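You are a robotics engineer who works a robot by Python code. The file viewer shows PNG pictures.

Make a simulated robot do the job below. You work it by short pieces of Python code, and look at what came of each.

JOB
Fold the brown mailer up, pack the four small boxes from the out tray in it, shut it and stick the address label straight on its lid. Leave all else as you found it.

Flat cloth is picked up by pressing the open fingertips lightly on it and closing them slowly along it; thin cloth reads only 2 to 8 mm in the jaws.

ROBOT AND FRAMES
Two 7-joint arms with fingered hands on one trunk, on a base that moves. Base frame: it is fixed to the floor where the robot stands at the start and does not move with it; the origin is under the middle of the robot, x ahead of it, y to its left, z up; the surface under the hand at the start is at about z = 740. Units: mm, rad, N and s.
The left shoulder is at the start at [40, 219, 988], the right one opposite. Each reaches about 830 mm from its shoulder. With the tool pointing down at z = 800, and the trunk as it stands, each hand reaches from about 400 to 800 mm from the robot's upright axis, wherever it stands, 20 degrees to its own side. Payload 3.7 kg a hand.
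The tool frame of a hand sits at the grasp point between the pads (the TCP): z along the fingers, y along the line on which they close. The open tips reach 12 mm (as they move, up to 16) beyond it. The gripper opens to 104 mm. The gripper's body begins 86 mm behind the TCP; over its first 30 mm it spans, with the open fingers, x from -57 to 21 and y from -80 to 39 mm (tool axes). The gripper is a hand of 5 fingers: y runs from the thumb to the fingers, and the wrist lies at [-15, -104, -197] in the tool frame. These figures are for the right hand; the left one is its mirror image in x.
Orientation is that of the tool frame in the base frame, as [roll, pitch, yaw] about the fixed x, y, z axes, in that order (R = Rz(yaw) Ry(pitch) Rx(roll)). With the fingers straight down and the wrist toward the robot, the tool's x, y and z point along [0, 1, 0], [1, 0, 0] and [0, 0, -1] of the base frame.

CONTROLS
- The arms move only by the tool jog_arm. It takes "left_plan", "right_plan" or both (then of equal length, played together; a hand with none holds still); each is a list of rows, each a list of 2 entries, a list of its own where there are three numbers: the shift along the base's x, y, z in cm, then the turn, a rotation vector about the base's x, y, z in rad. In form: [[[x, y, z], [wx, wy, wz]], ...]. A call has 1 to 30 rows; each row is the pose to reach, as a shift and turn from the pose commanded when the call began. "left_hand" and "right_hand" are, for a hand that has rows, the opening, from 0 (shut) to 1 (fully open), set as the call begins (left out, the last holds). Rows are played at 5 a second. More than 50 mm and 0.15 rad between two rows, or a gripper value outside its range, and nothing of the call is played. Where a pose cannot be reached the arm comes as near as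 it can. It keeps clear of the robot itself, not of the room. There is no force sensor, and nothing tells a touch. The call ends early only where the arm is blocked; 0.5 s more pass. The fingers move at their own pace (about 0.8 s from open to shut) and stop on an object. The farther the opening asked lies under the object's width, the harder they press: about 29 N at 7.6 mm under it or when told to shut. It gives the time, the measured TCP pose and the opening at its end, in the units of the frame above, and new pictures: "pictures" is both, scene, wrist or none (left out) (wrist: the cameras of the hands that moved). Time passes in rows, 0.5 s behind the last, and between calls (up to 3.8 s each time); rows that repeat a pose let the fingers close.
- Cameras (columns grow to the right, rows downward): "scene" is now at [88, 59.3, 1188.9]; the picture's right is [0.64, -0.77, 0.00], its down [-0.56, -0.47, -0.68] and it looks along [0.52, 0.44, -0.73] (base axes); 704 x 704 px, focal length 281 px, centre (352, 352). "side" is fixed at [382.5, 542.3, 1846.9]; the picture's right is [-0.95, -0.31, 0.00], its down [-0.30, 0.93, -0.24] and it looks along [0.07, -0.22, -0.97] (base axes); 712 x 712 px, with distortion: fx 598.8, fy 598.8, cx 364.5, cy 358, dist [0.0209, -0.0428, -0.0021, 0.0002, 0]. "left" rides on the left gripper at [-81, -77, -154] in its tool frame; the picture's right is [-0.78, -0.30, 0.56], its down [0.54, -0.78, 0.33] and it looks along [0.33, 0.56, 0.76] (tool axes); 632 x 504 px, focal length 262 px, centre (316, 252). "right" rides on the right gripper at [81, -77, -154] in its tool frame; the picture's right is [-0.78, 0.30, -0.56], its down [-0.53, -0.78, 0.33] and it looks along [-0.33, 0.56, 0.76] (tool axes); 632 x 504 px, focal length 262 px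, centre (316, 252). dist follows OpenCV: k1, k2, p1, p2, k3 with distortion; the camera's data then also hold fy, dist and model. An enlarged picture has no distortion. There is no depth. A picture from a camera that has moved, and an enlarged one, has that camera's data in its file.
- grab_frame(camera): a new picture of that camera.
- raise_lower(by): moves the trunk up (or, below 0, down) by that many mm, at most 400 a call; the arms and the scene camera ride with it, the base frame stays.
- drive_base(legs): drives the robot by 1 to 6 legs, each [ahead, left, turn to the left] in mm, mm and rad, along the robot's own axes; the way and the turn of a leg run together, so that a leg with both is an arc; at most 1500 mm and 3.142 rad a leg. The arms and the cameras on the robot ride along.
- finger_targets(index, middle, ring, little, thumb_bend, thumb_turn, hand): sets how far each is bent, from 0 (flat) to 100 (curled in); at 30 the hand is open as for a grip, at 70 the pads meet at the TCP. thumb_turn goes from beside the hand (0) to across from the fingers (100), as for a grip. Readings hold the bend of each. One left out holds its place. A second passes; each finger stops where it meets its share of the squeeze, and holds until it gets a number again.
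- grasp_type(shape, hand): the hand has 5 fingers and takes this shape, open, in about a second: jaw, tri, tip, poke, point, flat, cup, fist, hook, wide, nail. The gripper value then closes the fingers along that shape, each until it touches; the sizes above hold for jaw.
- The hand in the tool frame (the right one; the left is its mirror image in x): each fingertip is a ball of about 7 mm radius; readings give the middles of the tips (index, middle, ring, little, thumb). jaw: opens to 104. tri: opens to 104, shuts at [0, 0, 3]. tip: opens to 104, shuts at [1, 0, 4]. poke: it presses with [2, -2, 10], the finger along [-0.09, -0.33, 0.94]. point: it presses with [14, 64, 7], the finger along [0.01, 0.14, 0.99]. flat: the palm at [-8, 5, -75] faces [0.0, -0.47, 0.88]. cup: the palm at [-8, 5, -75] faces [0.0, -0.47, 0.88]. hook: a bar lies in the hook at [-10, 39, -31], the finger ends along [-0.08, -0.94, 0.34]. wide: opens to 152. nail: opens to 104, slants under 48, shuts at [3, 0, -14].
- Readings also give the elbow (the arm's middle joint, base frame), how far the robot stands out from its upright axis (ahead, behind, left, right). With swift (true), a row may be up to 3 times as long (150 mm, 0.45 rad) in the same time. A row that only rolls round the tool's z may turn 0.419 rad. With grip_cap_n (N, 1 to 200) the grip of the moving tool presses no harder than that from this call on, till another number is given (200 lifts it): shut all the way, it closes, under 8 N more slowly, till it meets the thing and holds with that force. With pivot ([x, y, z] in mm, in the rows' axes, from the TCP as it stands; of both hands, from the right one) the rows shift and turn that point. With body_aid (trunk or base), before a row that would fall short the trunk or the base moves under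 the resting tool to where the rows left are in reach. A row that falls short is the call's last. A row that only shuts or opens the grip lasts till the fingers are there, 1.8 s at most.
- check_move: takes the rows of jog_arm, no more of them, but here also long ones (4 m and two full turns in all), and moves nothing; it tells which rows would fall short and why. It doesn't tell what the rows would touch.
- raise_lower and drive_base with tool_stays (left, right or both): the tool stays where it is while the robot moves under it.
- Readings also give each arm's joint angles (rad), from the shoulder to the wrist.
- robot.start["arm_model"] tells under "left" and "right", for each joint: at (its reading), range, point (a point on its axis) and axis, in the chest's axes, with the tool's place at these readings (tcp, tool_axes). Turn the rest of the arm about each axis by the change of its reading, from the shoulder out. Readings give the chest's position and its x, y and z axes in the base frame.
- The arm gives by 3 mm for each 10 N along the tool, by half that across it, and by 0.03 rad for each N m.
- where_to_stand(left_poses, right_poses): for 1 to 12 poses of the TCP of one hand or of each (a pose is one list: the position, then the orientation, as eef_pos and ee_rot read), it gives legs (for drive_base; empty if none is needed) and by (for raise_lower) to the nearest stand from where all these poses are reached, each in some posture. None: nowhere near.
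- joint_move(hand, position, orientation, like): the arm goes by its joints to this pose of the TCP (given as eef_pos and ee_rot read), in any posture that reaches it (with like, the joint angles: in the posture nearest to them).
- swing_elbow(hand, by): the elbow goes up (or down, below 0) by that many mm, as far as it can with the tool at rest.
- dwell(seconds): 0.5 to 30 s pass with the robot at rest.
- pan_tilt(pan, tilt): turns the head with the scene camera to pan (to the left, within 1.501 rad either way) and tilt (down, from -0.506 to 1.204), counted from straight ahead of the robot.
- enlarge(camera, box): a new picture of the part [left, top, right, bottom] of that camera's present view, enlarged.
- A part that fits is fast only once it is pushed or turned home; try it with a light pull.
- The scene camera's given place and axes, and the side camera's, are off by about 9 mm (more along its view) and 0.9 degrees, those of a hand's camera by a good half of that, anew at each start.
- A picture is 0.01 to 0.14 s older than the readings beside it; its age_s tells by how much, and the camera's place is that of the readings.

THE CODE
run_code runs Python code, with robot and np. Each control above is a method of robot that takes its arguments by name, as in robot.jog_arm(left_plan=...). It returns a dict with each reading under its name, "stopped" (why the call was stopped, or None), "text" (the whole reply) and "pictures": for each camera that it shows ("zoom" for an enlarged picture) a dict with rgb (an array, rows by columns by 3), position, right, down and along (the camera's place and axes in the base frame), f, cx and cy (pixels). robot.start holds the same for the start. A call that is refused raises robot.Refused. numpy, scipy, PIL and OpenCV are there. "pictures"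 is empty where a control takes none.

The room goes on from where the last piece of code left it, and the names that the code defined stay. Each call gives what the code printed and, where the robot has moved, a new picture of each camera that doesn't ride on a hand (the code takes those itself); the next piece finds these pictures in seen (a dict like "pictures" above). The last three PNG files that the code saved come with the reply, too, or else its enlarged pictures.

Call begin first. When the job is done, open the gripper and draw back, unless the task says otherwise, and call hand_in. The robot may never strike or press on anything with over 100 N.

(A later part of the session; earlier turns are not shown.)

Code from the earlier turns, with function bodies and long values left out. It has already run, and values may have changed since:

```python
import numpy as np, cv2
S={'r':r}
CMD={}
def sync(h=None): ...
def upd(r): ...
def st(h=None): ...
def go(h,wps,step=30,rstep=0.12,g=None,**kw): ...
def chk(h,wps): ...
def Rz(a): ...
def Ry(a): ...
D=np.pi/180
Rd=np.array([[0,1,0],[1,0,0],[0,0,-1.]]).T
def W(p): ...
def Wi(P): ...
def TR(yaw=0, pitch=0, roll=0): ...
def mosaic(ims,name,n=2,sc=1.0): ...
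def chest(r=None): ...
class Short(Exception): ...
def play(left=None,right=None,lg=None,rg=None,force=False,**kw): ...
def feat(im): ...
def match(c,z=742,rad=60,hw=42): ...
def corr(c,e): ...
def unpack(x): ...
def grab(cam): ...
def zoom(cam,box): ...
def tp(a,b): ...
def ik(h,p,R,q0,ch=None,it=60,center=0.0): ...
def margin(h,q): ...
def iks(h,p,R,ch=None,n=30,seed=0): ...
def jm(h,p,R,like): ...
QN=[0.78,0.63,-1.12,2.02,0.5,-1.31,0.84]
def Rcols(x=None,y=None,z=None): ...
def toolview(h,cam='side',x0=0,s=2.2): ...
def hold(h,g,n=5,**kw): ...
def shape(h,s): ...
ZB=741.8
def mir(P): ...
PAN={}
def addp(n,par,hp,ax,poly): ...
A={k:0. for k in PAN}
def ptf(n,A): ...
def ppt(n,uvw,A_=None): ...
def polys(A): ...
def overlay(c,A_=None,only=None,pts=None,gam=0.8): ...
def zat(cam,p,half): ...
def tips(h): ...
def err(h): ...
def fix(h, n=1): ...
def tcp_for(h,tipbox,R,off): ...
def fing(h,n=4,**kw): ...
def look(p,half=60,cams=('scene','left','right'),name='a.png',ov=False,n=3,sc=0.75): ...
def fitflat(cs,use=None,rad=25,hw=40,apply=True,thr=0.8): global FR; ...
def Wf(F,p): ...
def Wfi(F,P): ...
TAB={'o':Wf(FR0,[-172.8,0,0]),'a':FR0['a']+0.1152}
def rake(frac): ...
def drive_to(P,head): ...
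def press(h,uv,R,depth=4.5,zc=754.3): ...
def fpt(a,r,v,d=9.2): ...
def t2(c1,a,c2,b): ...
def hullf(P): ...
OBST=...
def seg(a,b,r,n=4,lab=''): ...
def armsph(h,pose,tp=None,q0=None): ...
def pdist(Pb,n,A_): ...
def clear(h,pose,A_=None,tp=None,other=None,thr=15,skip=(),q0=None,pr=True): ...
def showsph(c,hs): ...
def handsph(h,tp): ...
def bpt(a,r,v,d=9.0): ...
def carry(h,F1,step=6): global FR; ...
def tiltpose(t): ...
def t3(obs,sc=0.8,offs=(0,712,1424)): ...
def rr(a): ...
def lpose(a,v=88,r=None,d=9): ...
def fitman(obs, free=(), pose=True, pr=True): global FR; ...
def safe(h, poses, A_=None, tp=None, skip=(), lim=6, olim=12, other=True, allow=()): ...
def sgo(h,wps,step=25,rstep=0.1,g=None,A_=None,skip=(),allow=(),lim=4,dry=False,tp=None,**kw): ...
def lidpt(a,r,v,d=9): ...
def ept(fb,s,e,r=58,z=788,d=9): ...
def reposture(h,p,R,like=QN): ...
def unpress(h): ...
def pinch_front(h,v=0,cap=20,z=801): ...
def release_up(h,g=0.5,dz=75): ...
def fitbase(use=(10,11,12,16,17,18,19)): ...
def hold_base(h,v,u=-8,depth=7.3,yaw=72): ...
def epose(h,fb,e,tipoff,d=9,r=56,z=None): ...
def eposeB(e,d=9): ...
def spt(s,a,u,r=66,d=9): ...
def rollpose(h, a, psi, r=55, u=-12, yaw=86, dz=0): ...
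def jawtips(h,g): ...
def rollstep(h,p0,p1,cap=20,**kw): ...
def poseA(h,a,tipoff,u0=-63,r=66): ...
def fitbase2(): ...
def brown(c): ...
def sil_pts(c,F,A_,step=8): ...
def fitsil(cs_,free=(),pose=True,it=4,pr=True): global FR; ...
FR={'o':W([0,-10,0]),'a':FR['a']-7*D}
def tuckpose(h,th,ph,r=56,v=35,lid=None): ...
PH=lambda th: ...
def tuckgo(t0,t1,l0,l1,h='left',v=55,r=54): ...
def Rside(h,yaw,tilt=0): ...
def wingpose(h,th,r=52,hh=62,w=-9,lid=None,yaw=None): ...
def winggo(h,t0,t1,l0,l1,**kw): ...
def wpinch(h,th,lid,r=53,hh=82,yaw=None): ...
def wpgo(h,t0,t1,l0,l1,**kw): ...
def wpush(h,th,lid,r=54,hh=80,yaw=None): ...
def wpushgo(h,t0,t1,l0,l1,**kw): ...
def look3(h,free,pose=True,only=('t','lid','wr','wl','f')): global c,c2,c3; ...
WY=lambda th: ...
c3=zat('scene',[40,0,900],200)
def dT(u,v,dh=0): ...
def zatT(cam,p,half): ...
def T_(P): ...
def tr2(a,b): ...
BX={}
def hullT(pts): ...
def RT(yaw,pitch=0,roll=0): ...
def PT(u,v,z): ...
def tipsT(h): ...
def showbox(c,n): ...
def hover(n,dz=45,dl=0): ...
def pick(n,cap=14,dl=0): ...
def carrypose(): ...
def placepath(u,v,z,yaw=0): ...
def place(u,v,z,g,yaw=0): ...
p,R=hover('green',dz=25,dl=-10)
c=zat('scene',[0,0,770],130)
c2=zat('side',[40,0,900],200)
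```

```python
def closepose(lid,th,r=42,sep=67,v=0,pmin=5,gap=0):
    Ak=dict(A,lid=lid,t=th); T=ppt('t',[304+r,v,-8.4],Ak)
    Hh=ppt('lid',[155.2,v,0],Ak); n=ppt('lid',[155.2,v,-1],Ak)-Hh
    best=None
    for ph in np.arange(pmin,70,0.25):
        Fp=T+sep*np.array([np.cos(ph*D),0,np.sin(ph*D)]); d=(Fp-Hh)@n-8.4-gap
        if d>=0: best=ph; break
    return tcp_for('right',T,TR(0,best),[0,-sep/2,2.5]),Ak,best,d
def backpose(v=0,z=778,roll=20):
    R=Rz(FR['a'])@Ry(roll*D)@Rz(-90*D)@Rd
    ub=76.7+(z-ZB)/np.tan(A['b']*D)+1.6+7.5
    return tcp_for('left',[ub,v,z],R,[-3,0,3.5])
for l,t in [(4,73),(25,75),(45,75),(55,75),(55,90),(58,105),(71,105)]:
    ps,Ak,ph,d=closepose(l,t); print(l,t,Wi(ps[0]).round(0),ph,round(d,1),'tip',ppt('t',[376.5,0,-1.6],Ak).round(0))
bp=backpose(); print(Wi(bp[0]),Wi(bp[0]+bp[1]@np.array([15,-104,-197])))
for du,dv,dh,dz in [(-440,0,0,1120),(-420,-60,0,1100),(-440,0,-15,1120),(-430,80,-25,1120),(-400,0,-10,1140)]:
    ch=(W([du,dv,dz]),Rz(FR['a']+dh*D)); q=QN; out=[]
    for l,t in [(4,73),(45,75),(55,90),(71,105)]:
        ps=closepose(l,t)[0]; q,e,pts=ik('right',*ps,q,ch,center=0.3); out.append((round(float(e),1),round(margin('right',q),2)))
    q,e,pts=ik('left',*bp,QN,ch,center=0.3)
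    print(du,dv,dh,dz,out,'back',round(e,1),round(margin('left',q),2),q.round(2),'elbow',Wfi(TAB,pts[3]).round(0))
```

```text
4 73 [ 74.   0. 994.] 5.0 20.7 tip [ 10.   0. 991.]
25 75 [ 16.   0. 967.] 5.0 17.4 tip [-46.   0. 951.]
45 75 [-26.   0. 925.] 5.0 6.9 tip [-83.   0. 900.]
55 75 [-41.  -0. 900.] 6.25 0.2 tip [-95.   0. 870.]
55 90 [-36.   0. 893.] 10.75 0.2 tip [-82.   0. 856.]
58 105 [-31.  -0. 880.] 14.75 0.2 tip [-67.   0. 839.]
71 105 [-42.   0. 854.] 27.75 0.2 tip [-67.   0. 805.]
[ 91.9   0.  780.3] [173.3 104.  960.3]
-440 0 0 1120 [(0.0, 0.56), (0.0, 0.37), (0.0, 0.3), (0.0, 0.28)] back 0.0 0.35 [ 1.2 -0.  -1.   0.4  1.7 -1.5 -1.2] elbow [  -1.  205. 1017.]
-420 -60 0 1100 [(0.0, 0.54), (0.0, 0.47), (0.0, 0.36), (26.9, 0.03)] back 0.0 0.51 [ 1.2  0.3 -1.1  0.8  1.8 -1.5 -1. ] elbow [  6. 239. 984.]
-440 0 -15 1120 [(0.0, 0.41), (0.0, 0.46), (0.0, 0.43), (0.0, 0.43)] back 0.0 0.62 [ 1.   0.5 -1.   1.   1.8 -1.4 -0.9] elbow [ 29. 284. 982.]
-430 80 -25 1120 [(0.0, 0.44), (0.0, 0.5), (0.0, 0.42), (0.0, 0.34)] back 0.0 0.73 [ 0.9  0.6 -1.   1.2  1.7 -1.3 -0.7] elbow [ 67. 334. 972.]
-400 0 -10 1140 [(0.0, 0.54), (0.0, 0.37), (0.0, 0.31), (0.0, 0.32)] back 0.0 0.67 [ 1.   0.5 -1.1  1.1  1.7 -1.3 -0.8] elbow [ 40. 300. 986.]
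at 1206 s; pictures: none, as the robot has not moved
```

```python
def ridecheck(P,head,turnfirst=False):
    cp,cR=chest(); th=np.arctan2(cR[1,0],cR[0,0]); P=np.array([P[0],P[1],cp[2]])
    S_=[armsph(h,CMD[h]) for h in ('left','right')]; C=np.r_[S_[0][0],S_[1][0]]; r=np.r_[S_[0][1],S_[1][1]]; lab=['L'+a for a in S_[0][2]]+['R'+a for a in S_[1][2]]
    ts=np.linspace(0,1,8)
    seq=[(cp,th+(head-th)*t) for t in ts]+[(cp+(P-cp)*t,head) for t in ts] if turnfirst else [(cp+(P-cp)*t,th) for t in ts]+[(P,th+(head-th)*t) for t in ts]
    worst={}
    for o,a in seq:
        Q=(C-cp)@Rz(a-th).T+o
        for n,eq in OBST.items():
            d=(Q@eq[:,:3].T+eq[:,3]).max(1)-r; i=d.argmin(); worst[n]=min(worst.get(n,(1e9,'')),(d[i],lab[i]))
        for n in PAN:
            d=pdist(Wi(Q),n,A)-r; i=d.argmin(); worst[n]=min(worst.get(n,(1e9,'')),(d[i],lab[i]))
    w=sorted(worst.items(),key=lambda a:a[1][0])[:3]; print('ride:',[(n,round(d),l) for n,(d,l) in w]); return w[0][1][0]
def sdrive(P,head,turnfirst=False,lim=25):
    if ridecheck(P,head,turnfirst)<lim: raise Short('ride')
    if turnfirst:
        cp,cR=chest(); th=np.arctan2(cR[1,0],cR[0,0])
        if abs(head-th)>0.01: upd(robot.drive_base(legs=[[0,0,float(head-th)]])); sync()
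    drive_to(P,head)
def relpose(x,y,z,yaw=0,pitch=0):
    cp,cR=chest(); th=np.arctan2(cR[1,0],cR[0,0])
    return np.array([cp[0],cp[1],z])+Rz(th)@np.array([x,y,0]), Rz(th+yaw*D)@Ry(-pitch*D)@Rd
sgo('left',[relpose(390,330,900,-20,15)])
sgo('right',[relpose(440,-100,900,10,15)])
upd(robot.raise_lower(by=-15)); sync()
sdrive(W([-440,0,0]),FR['a']-15*D,turnfirst=True)
st(); print(Wi(CMD['left'][0]),Wi(CMD['right'][0]))
```

```text
ride: [('ir', 62, 'Rtip0'), ('rr', 62, 'Rtip0'), ('sr', 63, 'Rtip1')]
robot at [-443.3   -4.3 1131. ] -14.863456779114905
left pos [176.4 679.6 885.8] err [0. 0. 0.] rerr [0.0, 0.0, 0.0] w 79.9 q [1.663, 1.742, -1.983, 2.288, 0.955, -0.471, 0.487] elb [-212.3, 879.7, 1119.8]
right pos [230.6 251.1 886.8] err [0. 0. 0.] rerr [0.0, 0.0, 0.0] w 50.6 q [0.672, 0.653, -0.927, 2.342, 0.241, -1.55, 0.976] elb [10.5, -50.5, 934.8]
[ 19.2 212.4 885.8] [ -47.2 -214.4  886.8]
at 1215 s; pictures: scene, side
```

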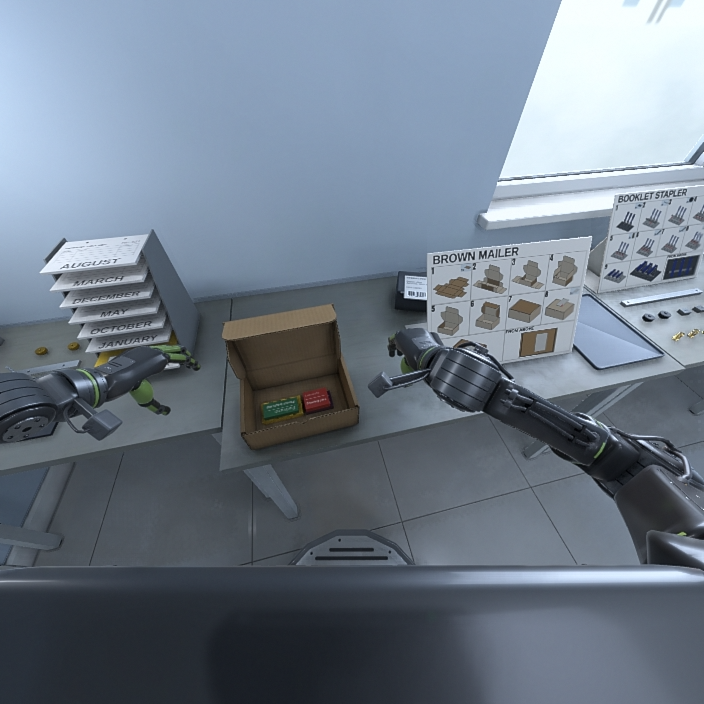

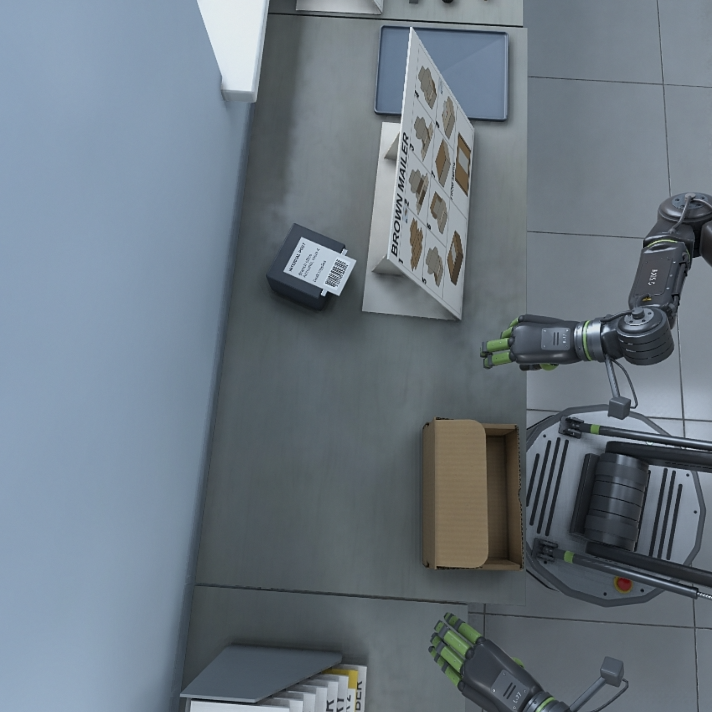

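```python
hold('right',0.5,n=3,grip_cap_n=200); print(np.round(S['r']['right_fingertips']).tolist())
ps,Ak,ph,d=closepose(A['lid'],A['t'])
sgo('right',[(W([-50,-170,1020]),TR(0,15)),(W([40,-20,1030]),TR(0,8)),(ps[0]+[0,0,14],ps[1])]); fix('right')
def closego(l0,l1,t0,t1,**kw):
    n=max(3,int(max(abs(l1-l0)/2.5,abs(t1-t0)/4))+1)
    L=[closepose(l,t,**kw)[0] for l,t in zip(np.linspace(l0,l1,n),np.linspace(t0,t1,n))]
    play(right=L); print(l1,t1,err('right'),S['r']['right_grip_width'],tips('right')[[0,1,4]].round(0).tolist())
closego(A['lid'],28,73,77)
A.update(lid=28,t=76)
def lookc(free=('lid','t'),pose=True):
    global c,c2,c3
    c=grab('left'); c2=zat('side',[10,0,860],180); c3=zat('scene',[10,0,860],180)
    if free: fitsil([c,c2,c3],free=free,pose=pose)
    o=('t','lid','wr','wl','f')
    mosaic([overlay(c,A,only=o),overlay(c2,A,only=o),overlay(c3,A,only=o)],'a.png',3,0.8)
lookc()
```

```text
[[9.0, 33.0, 4.0], [-10.0, 32.0, 4.0], [-25.0, -7.0, -55.0], [-36.0, -8.0, -61.0], [-0.0, -34.0, 4.0]]
28 77 [-0.4  0.1  3.6] 53.1 [[42.0, 9.0, 962.0], [41.0, -10.0, 962.0], [-25.0, 1.0, 958.0]]
moved [ 0.5 -0.5] -0.0 {'lid': 21.5, 't': 78.7} med res 0.9 inl 0.68 TAB [107.9  17.2] 2.2
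at 1223 s; pictures: scene, side, a.png
```

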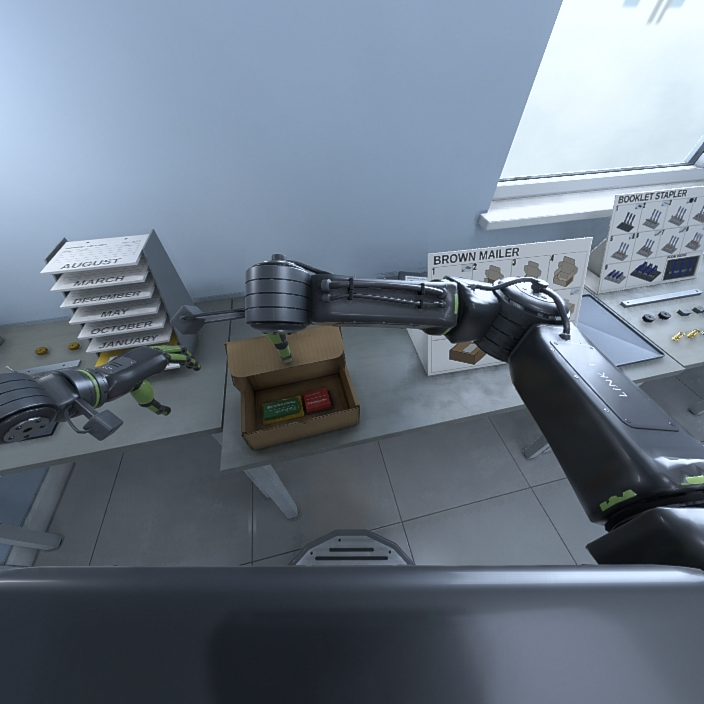

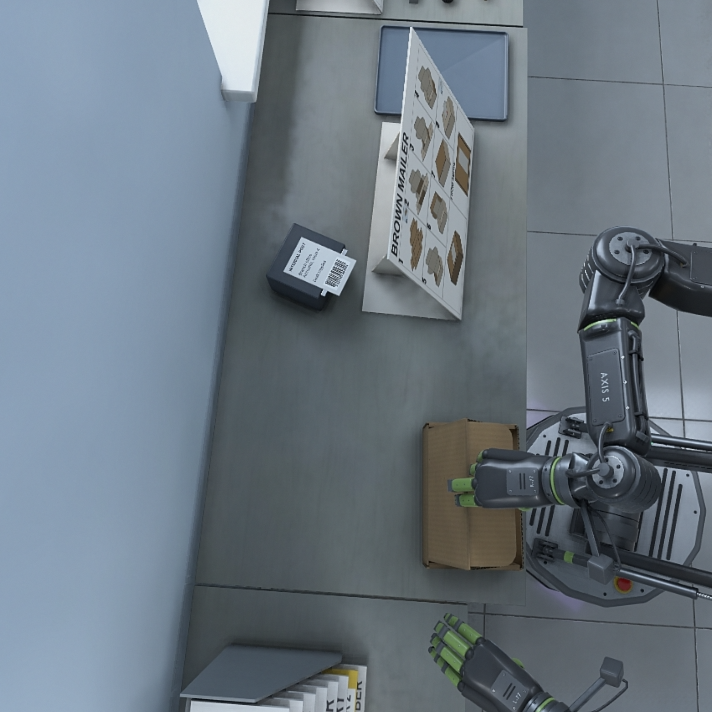

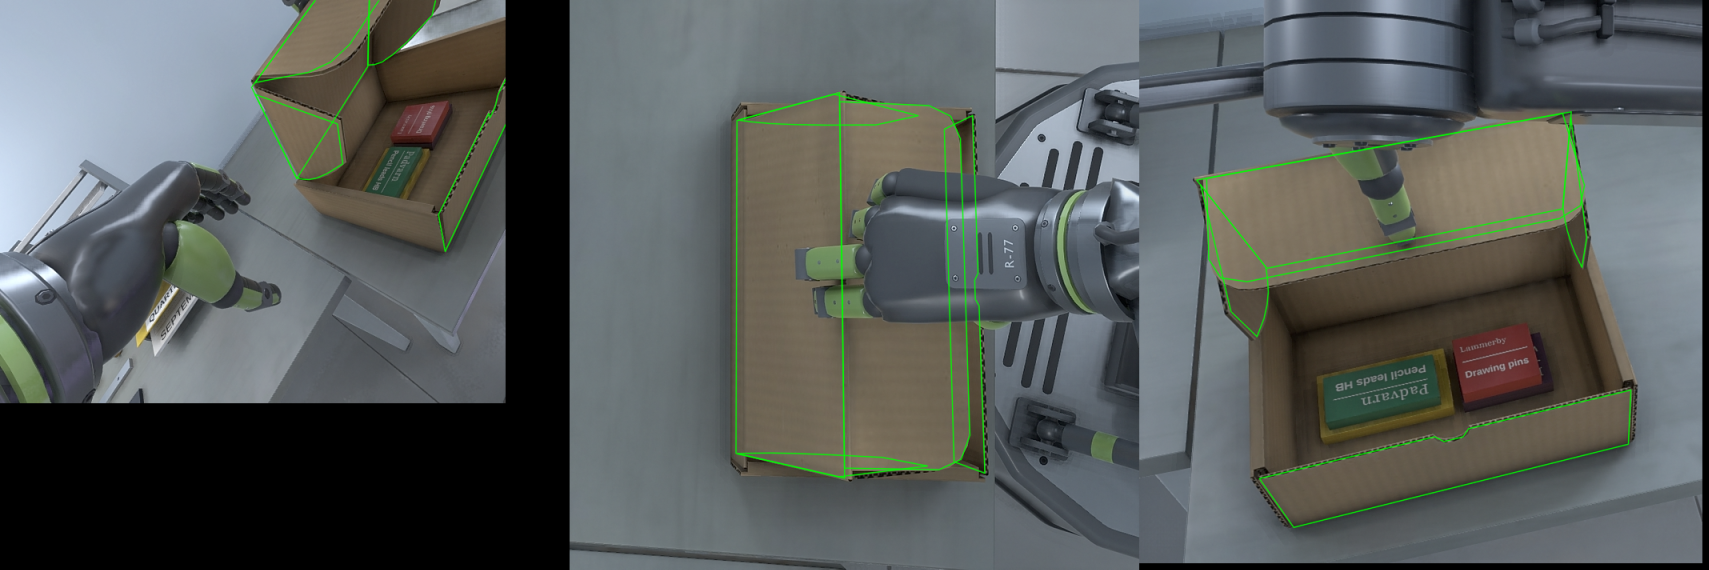

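```python
A.update(t=85,lid=22)
a=zat('left',[50,108,830],70); b=zat('scene',[50,-108,830],70); d=zat('scene',[50,108,830],70)
mosaic([a['rgb'],d['rgb'],b['rgb']],'b.png',3,0.8)
for l,t,r in [(24,85,50),(32,84,46),(42,82,44),(52,82,42)]:
    ps,Ak,ph,dd=closepose(l,t,r=r,pmin=-12); print(l,t,Wi(ps[0]).round(0),ph,round(dd,1))
print(Wi(CMD['right'][0]))
```

```text
24 85 [ 11.  -0. 950.] -10.0 0.1
32 84 [ -3.   0. 938.] -8.5 0.1
42 82 [-21.   0. 922.] -1.75 0.1
52 82 [-35.  -0. 903.] 5.75 0.2
[  8.7   0.5 960.4]
at 1223 s; pictures: b.png
```

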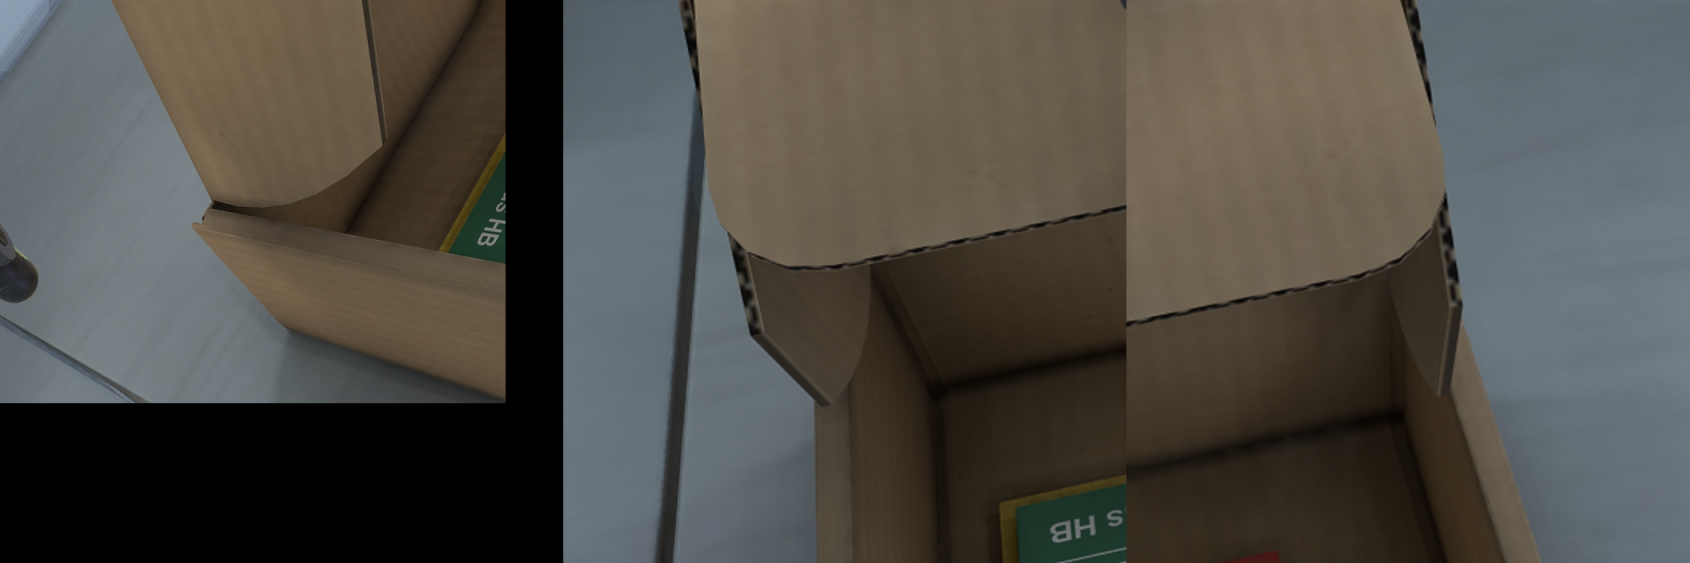

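```python
def cseq(keys,n=4,**kw):
    L=[]
    for a,b in zip(keys[:-1],keys[1:]):
        for s in np.linspace(0,1,n+1)[1:]:
            l,t,r=np.array(a)*(1-s)+np.array(b)*s; L.append(closepose(l,t,r=r,pmin=-12,**kw)[0])
    play(right=L); print(keys[-1],err('right'),S['r']['right_grip_width'],tips('right')[[0,1,4]].round(0).tolist())
go('right',closepose(24,85,r=50,pmin=-12)[0],step=4,rstep=0.06)
cseq([(24,85,50),(32,84,46),(42,82,44)])
A.update(lid=41,t=82); lookc(free=('lid',))
```

```text
(42, 82, 44) [-1.8 -0.1  2. ] 52.2 [[11.0, 9.0, 919.0], [10.0, -10.0, 919.0], [-55.0, 0.0, 922.0]]
moved [-0.2  0. ] -0.0 {'lid': 41.6} med res 0.9 inl 0.71 TAB [107.7  17.3] 2.1
at 1226 s; pictures: scene, side, a.png
```

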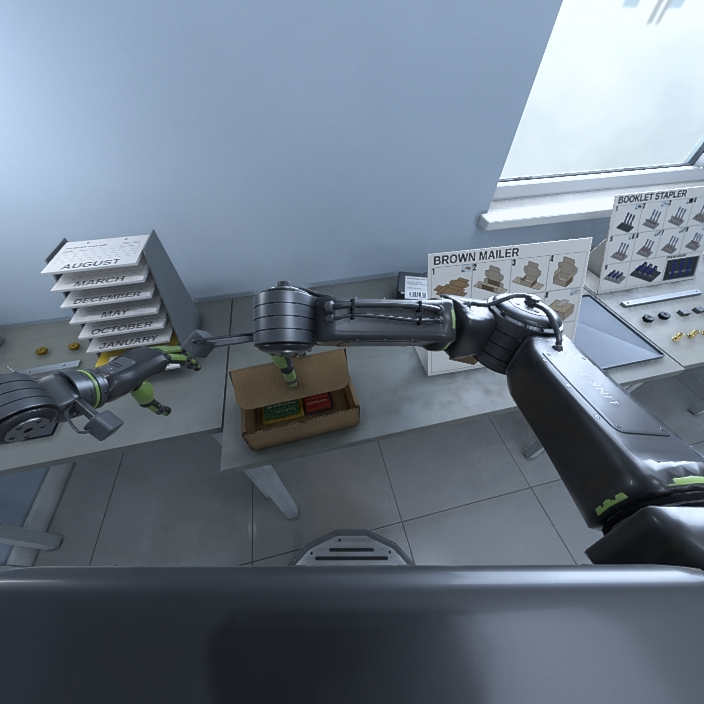

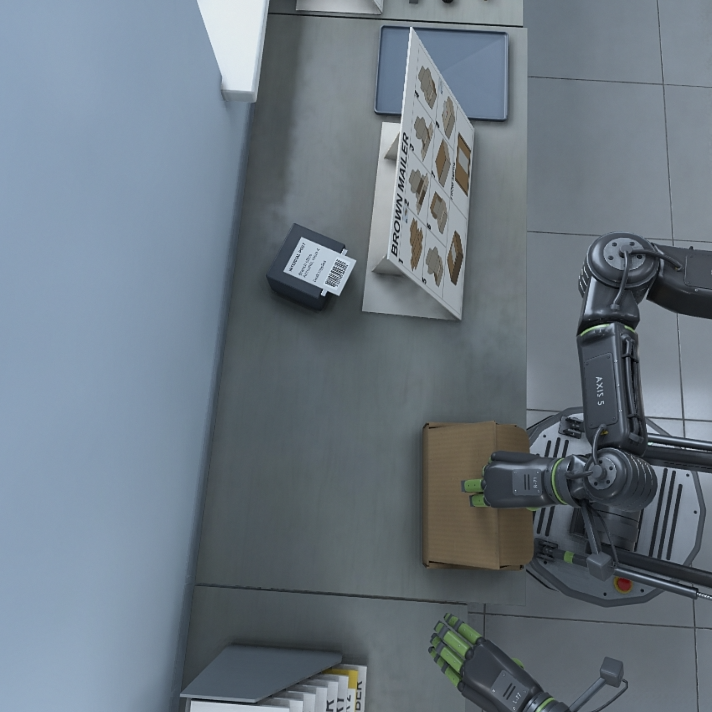

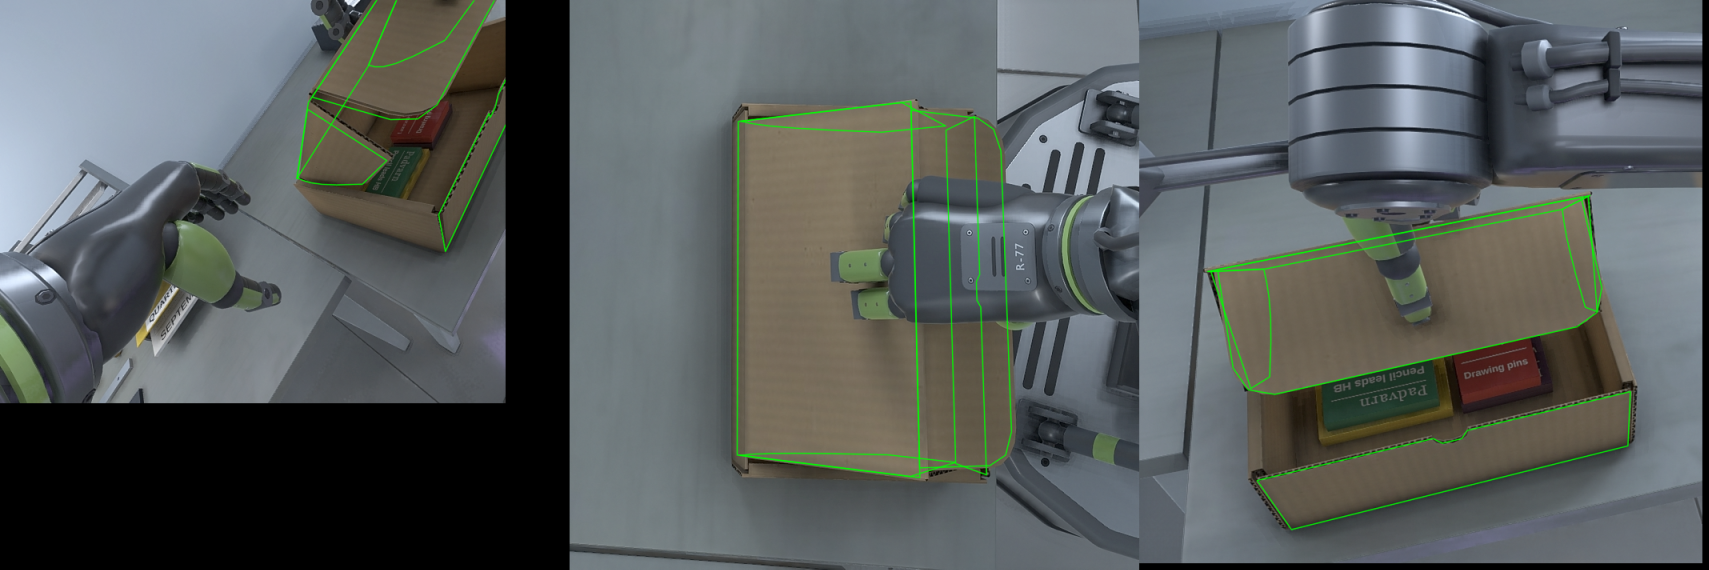

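```python
cseq([(42,82,44),(54,84,42)],n=5)
A.update(lid=53,t=83); lookc(free=('lid',))
a=zat('left',[0,108,830],90); b=zat('scene',[0,-108,830],90); d=zat('side',[0,0,850],140)
mosaic([a['rgb'],d['rgb'],b['rgb']],'b.png',3,0.8)
```

```text
(54, 84, 42) [-1.6  1.   3.7] 51.5 [[-5.0, 9.0, 903.0], [-6.0, -7.0, 902.0], [-72.0, 1.0, 894.0]]
moved [-0.3 -0.1] -0.1 {'lid': 54.4} med res 1.6 inl 0.47 TAB [107.4  17.2] 2.0
at 1228 s; pictures: scene, side, a.png, b.png
```

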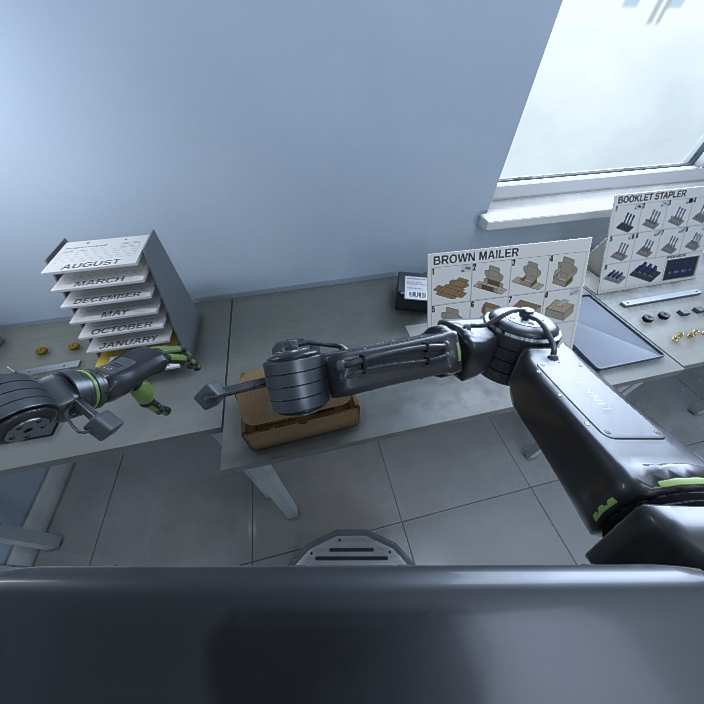

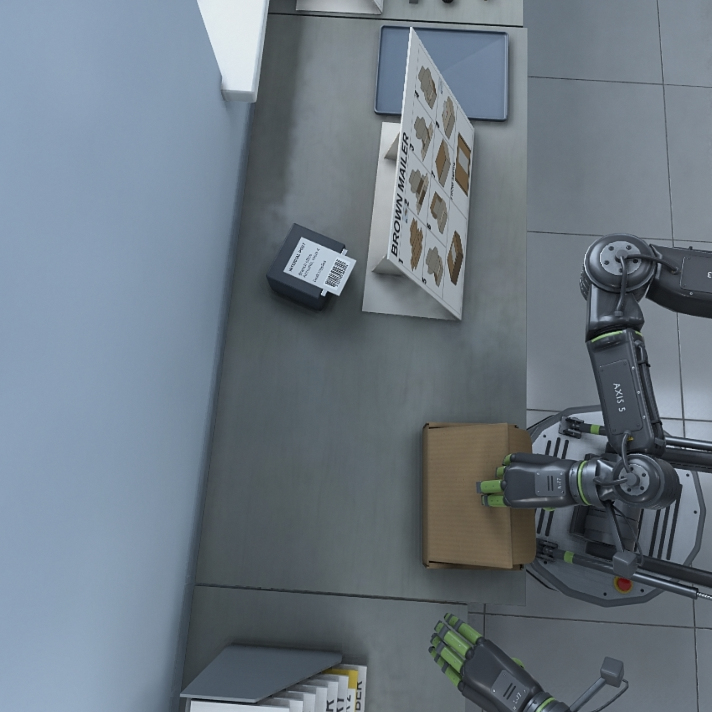

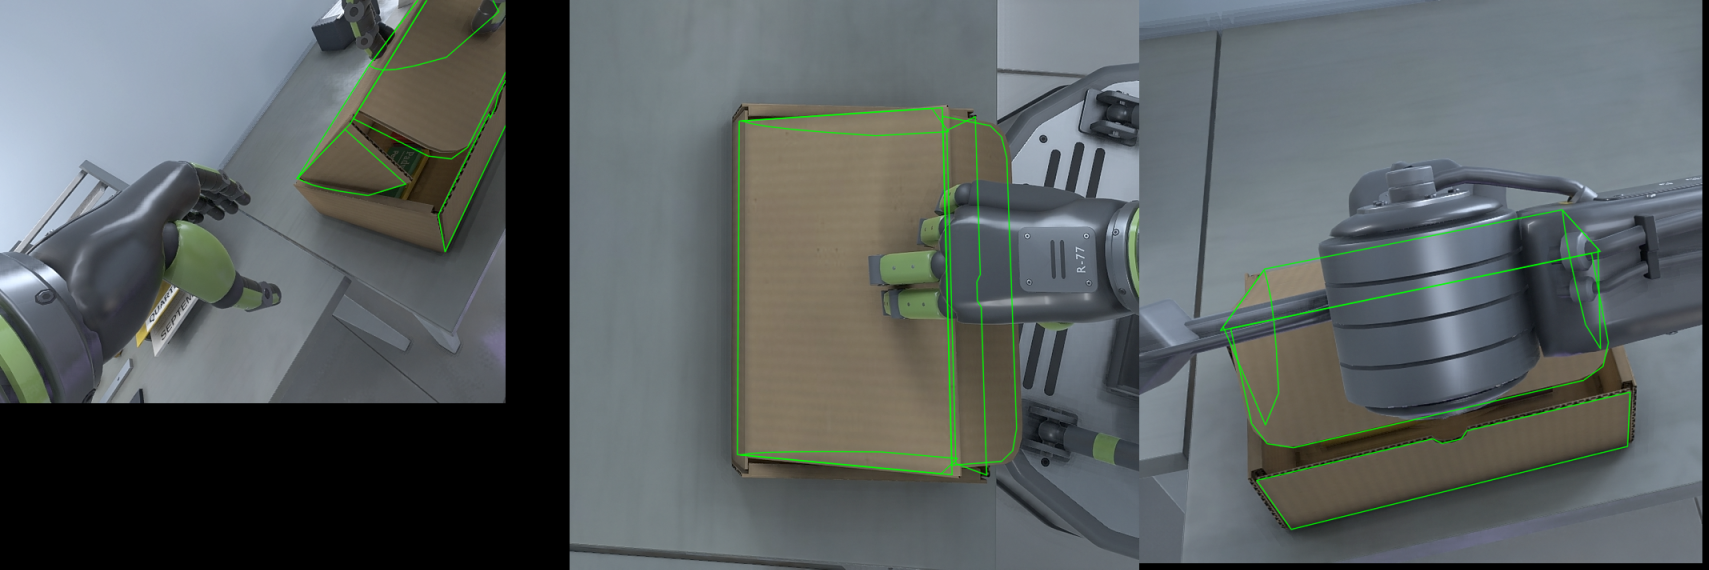

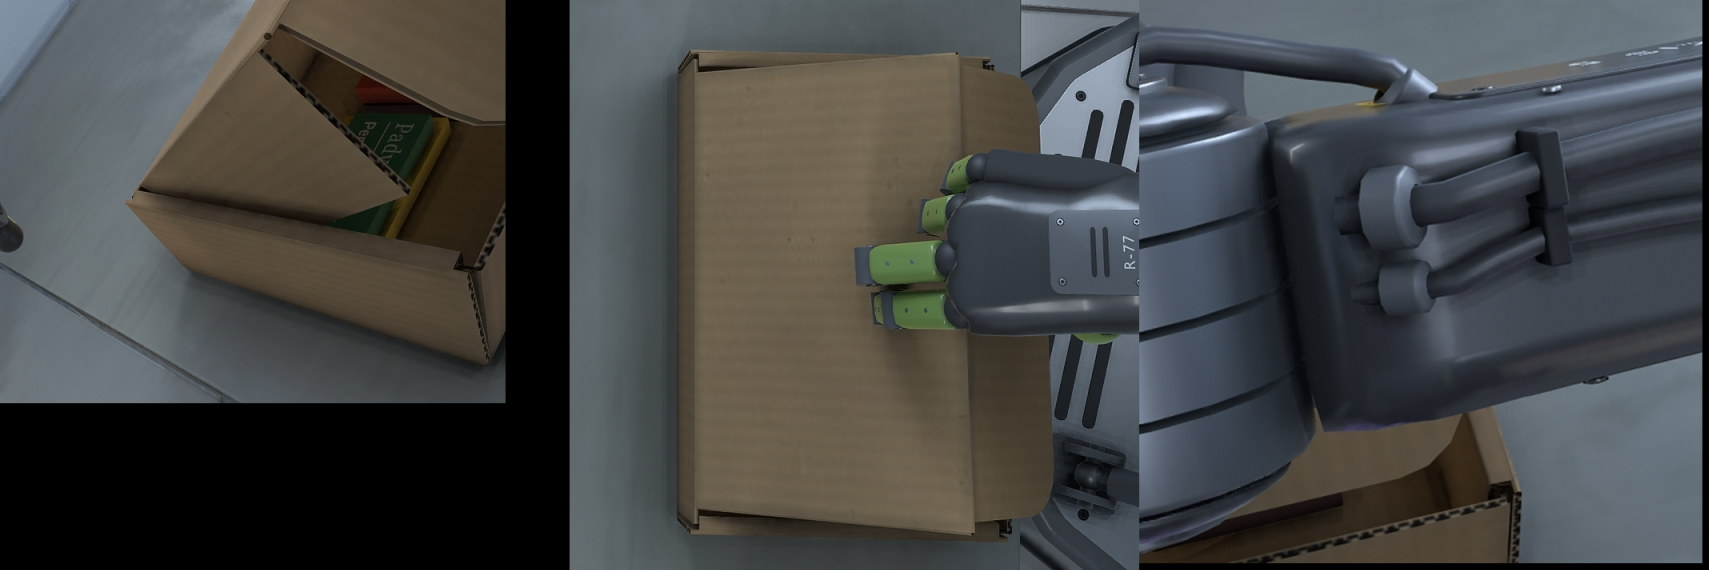

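```python
A.update(b=89.5,lid=51.5); fitsil([c,c2,c3],free=('b','lid','t'))
o=('t','lid','wr','wl','f','b'); mosaic([overlay(c,A,only=o),overlay(c2,A,only=o),overlay(c3,A,only=o)],'a.png',3,0.8)
shape('left','tri'); hold('left',1.0,n=3,grip_cap_n=200); print(np.round(S['r']['left_fingertips']).tolist())
for roll in (15,20,25):
    bp=backpose(roll=roll); print(roll,safe('left',[bp])[1])
bp=backpose(roll=20)
path=[(W([60,200,900]),TR(-55,5)),(W([135,110,870]),TR(-80,0)),(bp[0]+W([30,0,40])-W([0,0,0]),bp[1]),(bp[0]+W([12,0,0])-W([0,0,0]),bp[1])]
sgo('left',path,dry=True); print(chk('left',path).split('\n')[0])
```

```text
moved [ 0.8 -0. ] 0.1 {'b': 91.1, 'lid': 47.8, 't': 86.2} med res 0.8 inl 0.70 TAB [108.1  17.2] 2.1
[[-9.0, 58.0, 3.0], [8.0, 59.0, 4.0], [25.0, -6.0, -55.0], [37.0, -8.0, -61.0], [0.0, -60.0, 2.0]]
15 b-tip0 -5@0; lid-f0 7@0
20 b-tip0 -5@0; lid-f0 10@0
25 b-tip0 -5@0; lid-f0 13@0
left near: b-tip0 7@15
every row is in reach
at 1231 s; pictures: scene, side, a.png
```

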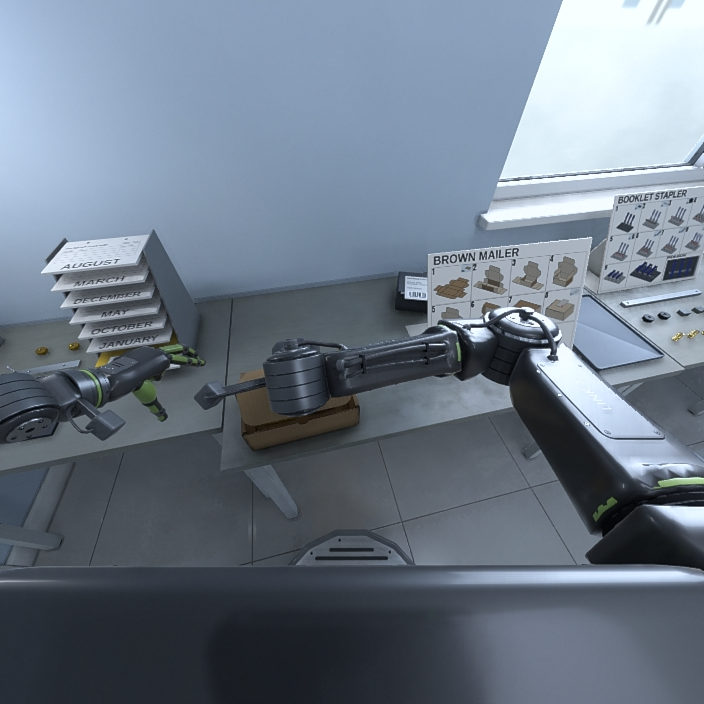

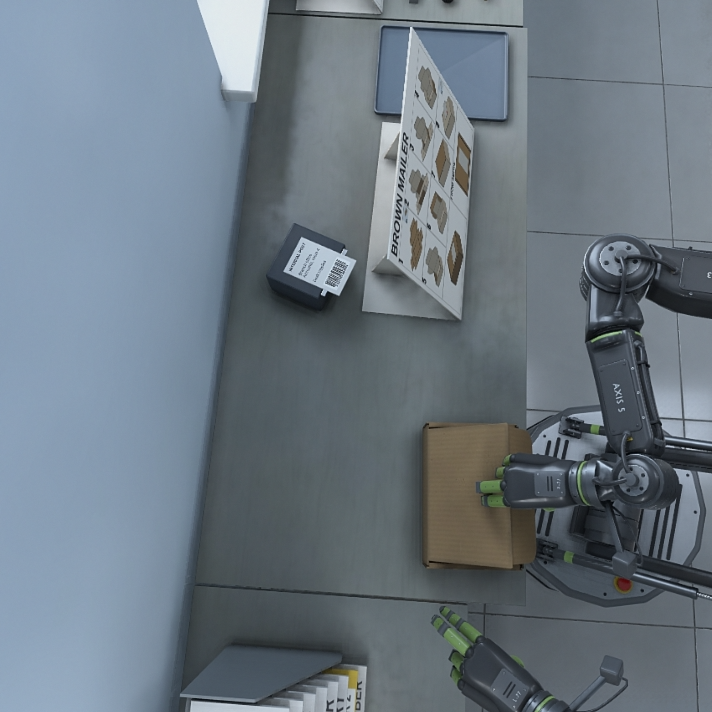

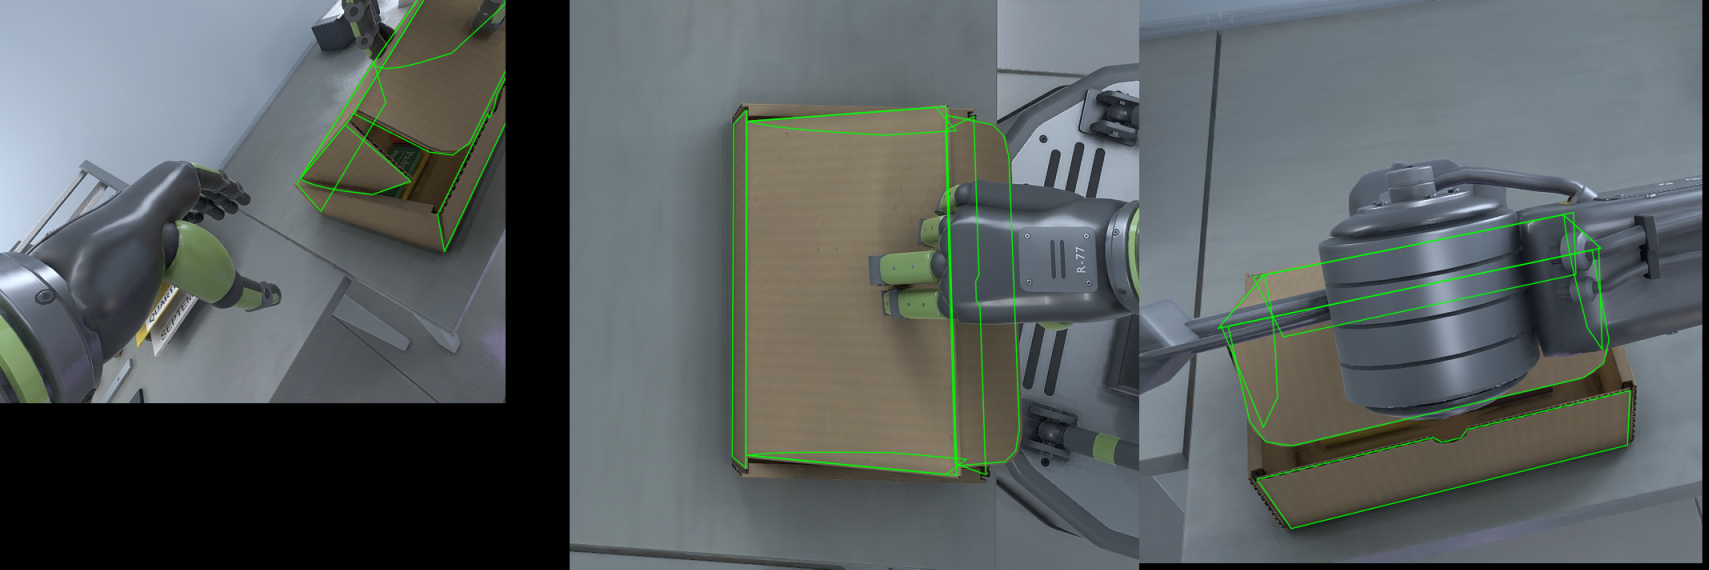

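```python
def backpose(v=0,z=778,roll=20,gap=0.5):
    R=Rz(FR['a'])@Ry(roll*D)@Rz(-85.7*D)@Rd
    ub=76.7+(z-ZB)/np.tan(A['b']*D)+1.6+7.2+gap
    return tcp_for('left',[ub,v,z],R,[-4.5,0,3])
bp=backpose(); du=W([1,0,0])-W([0,0,0])
path=[(W([60,200,900]),TR(-55,5)),(W([135,110,870]),TR(-80,0)),(bp[0]+30*du+[0,0,40],bp[1]),(bp[0]+12*du,bp[1])]
sgo('left',path,step=22); fix('left')
go('left',(CMD['left'][0]-12*du,None),step=4); print(err('left'),tips('left')[[0,4]].round(1).tolist())
lookc(free=('b','lid','t')); st()
```

```text
[ 0.5  1.5 -0.5] [[86.4, -55.7, 776.4], [86.8, 61.8, 778.6]]
moved [0.  0.3] 0.1 {'b': 91.3, 'lid': 48.2, 't': 86.6} med res 0.7 inl 0.62 TAB [108.2  17.5] 2.2
left pos [304.6 496.6 778.8] err [ 0.1  1.6 -0.5] rerr [0.004, -0.005, -0.004] w 103.1 q [1.332, 0.581, -1.723, 1.058, 2.274, -1.059, -0.948] elb [92.0, 725.2, 1064.2]
right pos [179.  460.3 900.2] err [-2.5  0.7  2.2] rerr [0.001, 0.004, -0.002] w 53.0 q [1.325, 0.066, -1.548, 2.004, 0.555, -1.71, 1.564] elb [144.1, 129.0, 1056.4]
at 1237 s; pictures: scene, side, a.png
```

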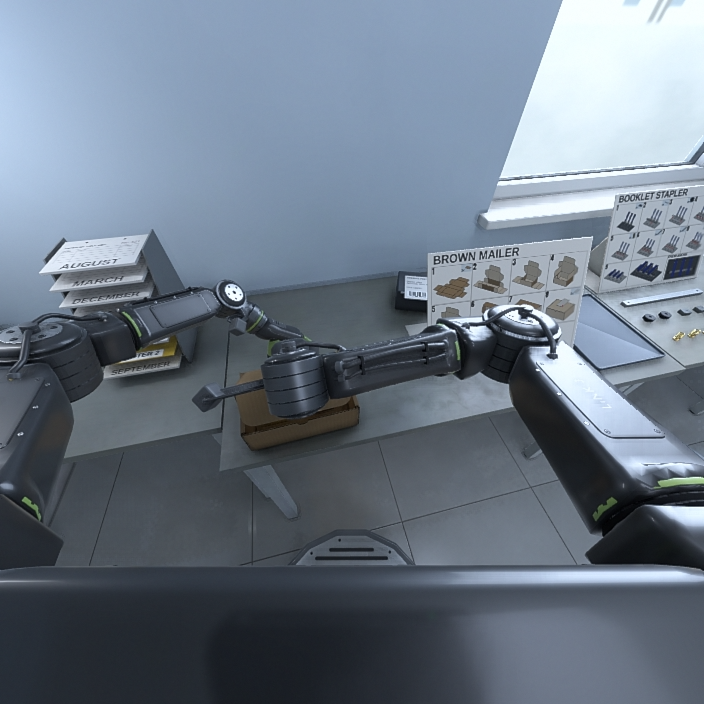

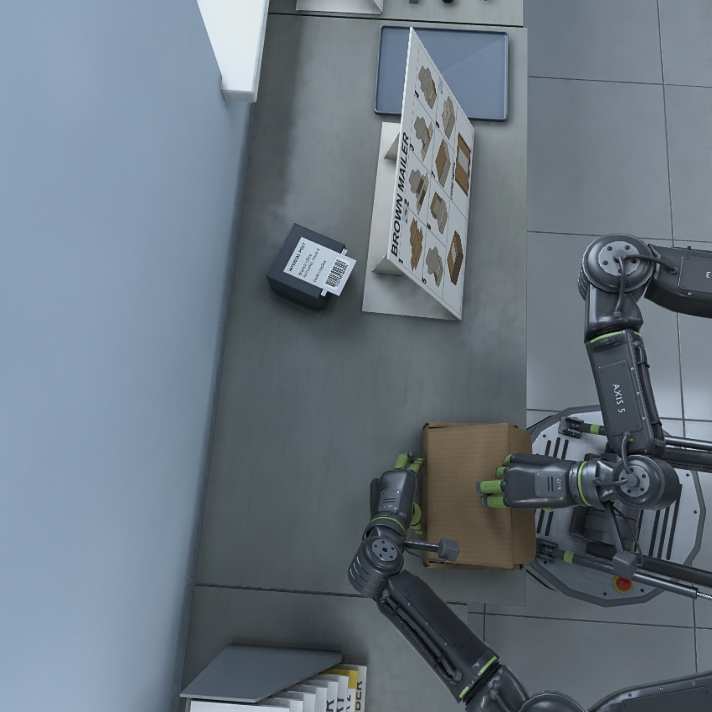

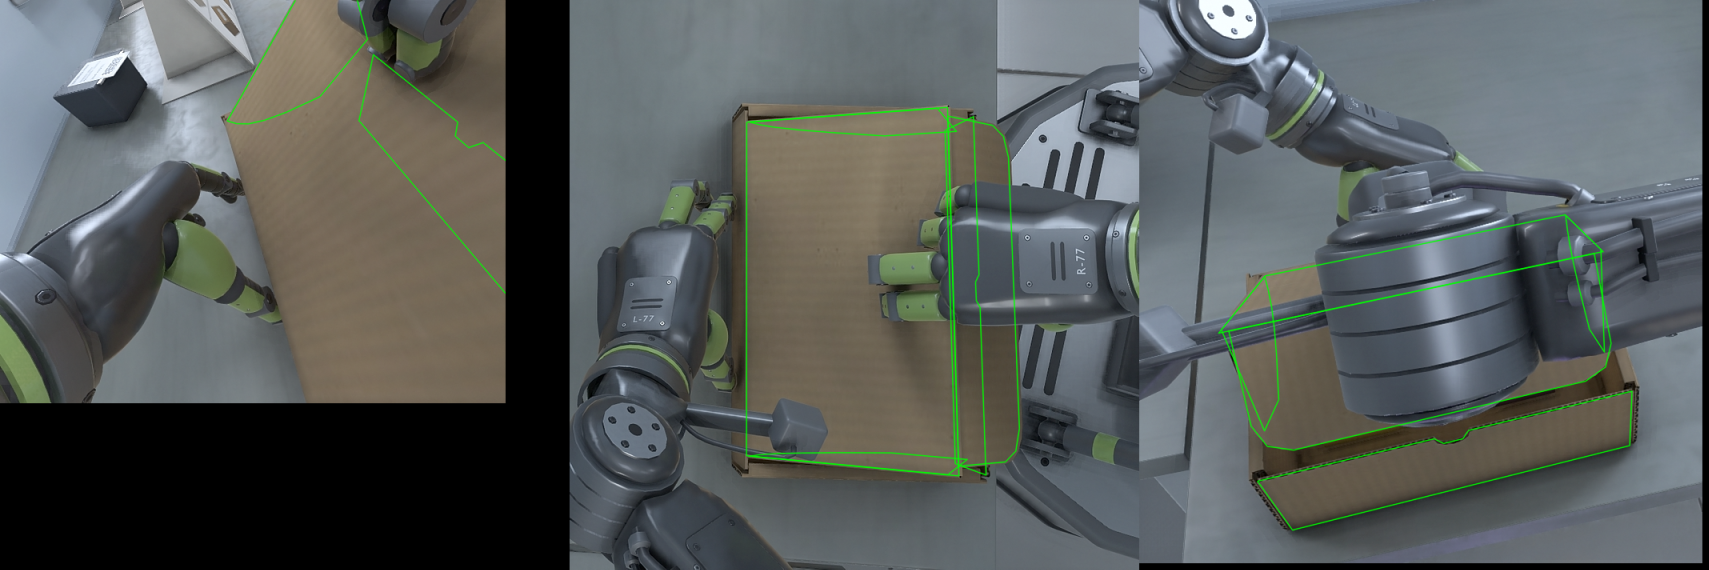

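```python
A.update(b=90,lid=49.5)
print(Wi(CMD['right'][0]),Wi(closepose(49.5,87,pmin=-12)[0][0]))
cseq([(50,86,42),(53,108,42)],n=7)
A.update(lid=53,t=105)
def lookr(free=('b','lid','t')):
    global c,c2,c3
    c=zat('right',[-70,0,830],130); c2=zat('side',[10,0,860],180); c3=zat('scene',[-40,0,830],150)
    if free: fitsil([c2,c3],free=free)
    o=('t','lid','f')
    mosaic([overlay(c,A,only=o),overlay(c2,A,only=o),overlay(c3,A,only=o)],'a.png',3,0.8)
    print('tip',ppt('t',[376.5,0,-1.6]).round(1),'wall top inner',ppt('f',[-155,20,1.6]).round(1))
lookr(('b','lid')); print(err('left'))
```

```text
[-37.5  -0.2 898. ] [-38.6  -0.  899.2]
(53, 108, 42) [-1.8  0.4  2.3] 53.0 [[-0.0, 10.0, 888.0], [-0.0, -8.0, 888.0], [-67.0, 1.0, 875.0]]
moved [0.1 0. ] 0.0 {'b': 90.6, 'lid': 53.1} med res 0.6 inl 0.66 TAB [108.3  17.5] 2.2
tip [-71.9   0.  841.4] wall top inner [-76.5  20.  820.1]
[ 0.6  1.7 -0.6]
at 1239 s; pictures: scene, side, a.png
```

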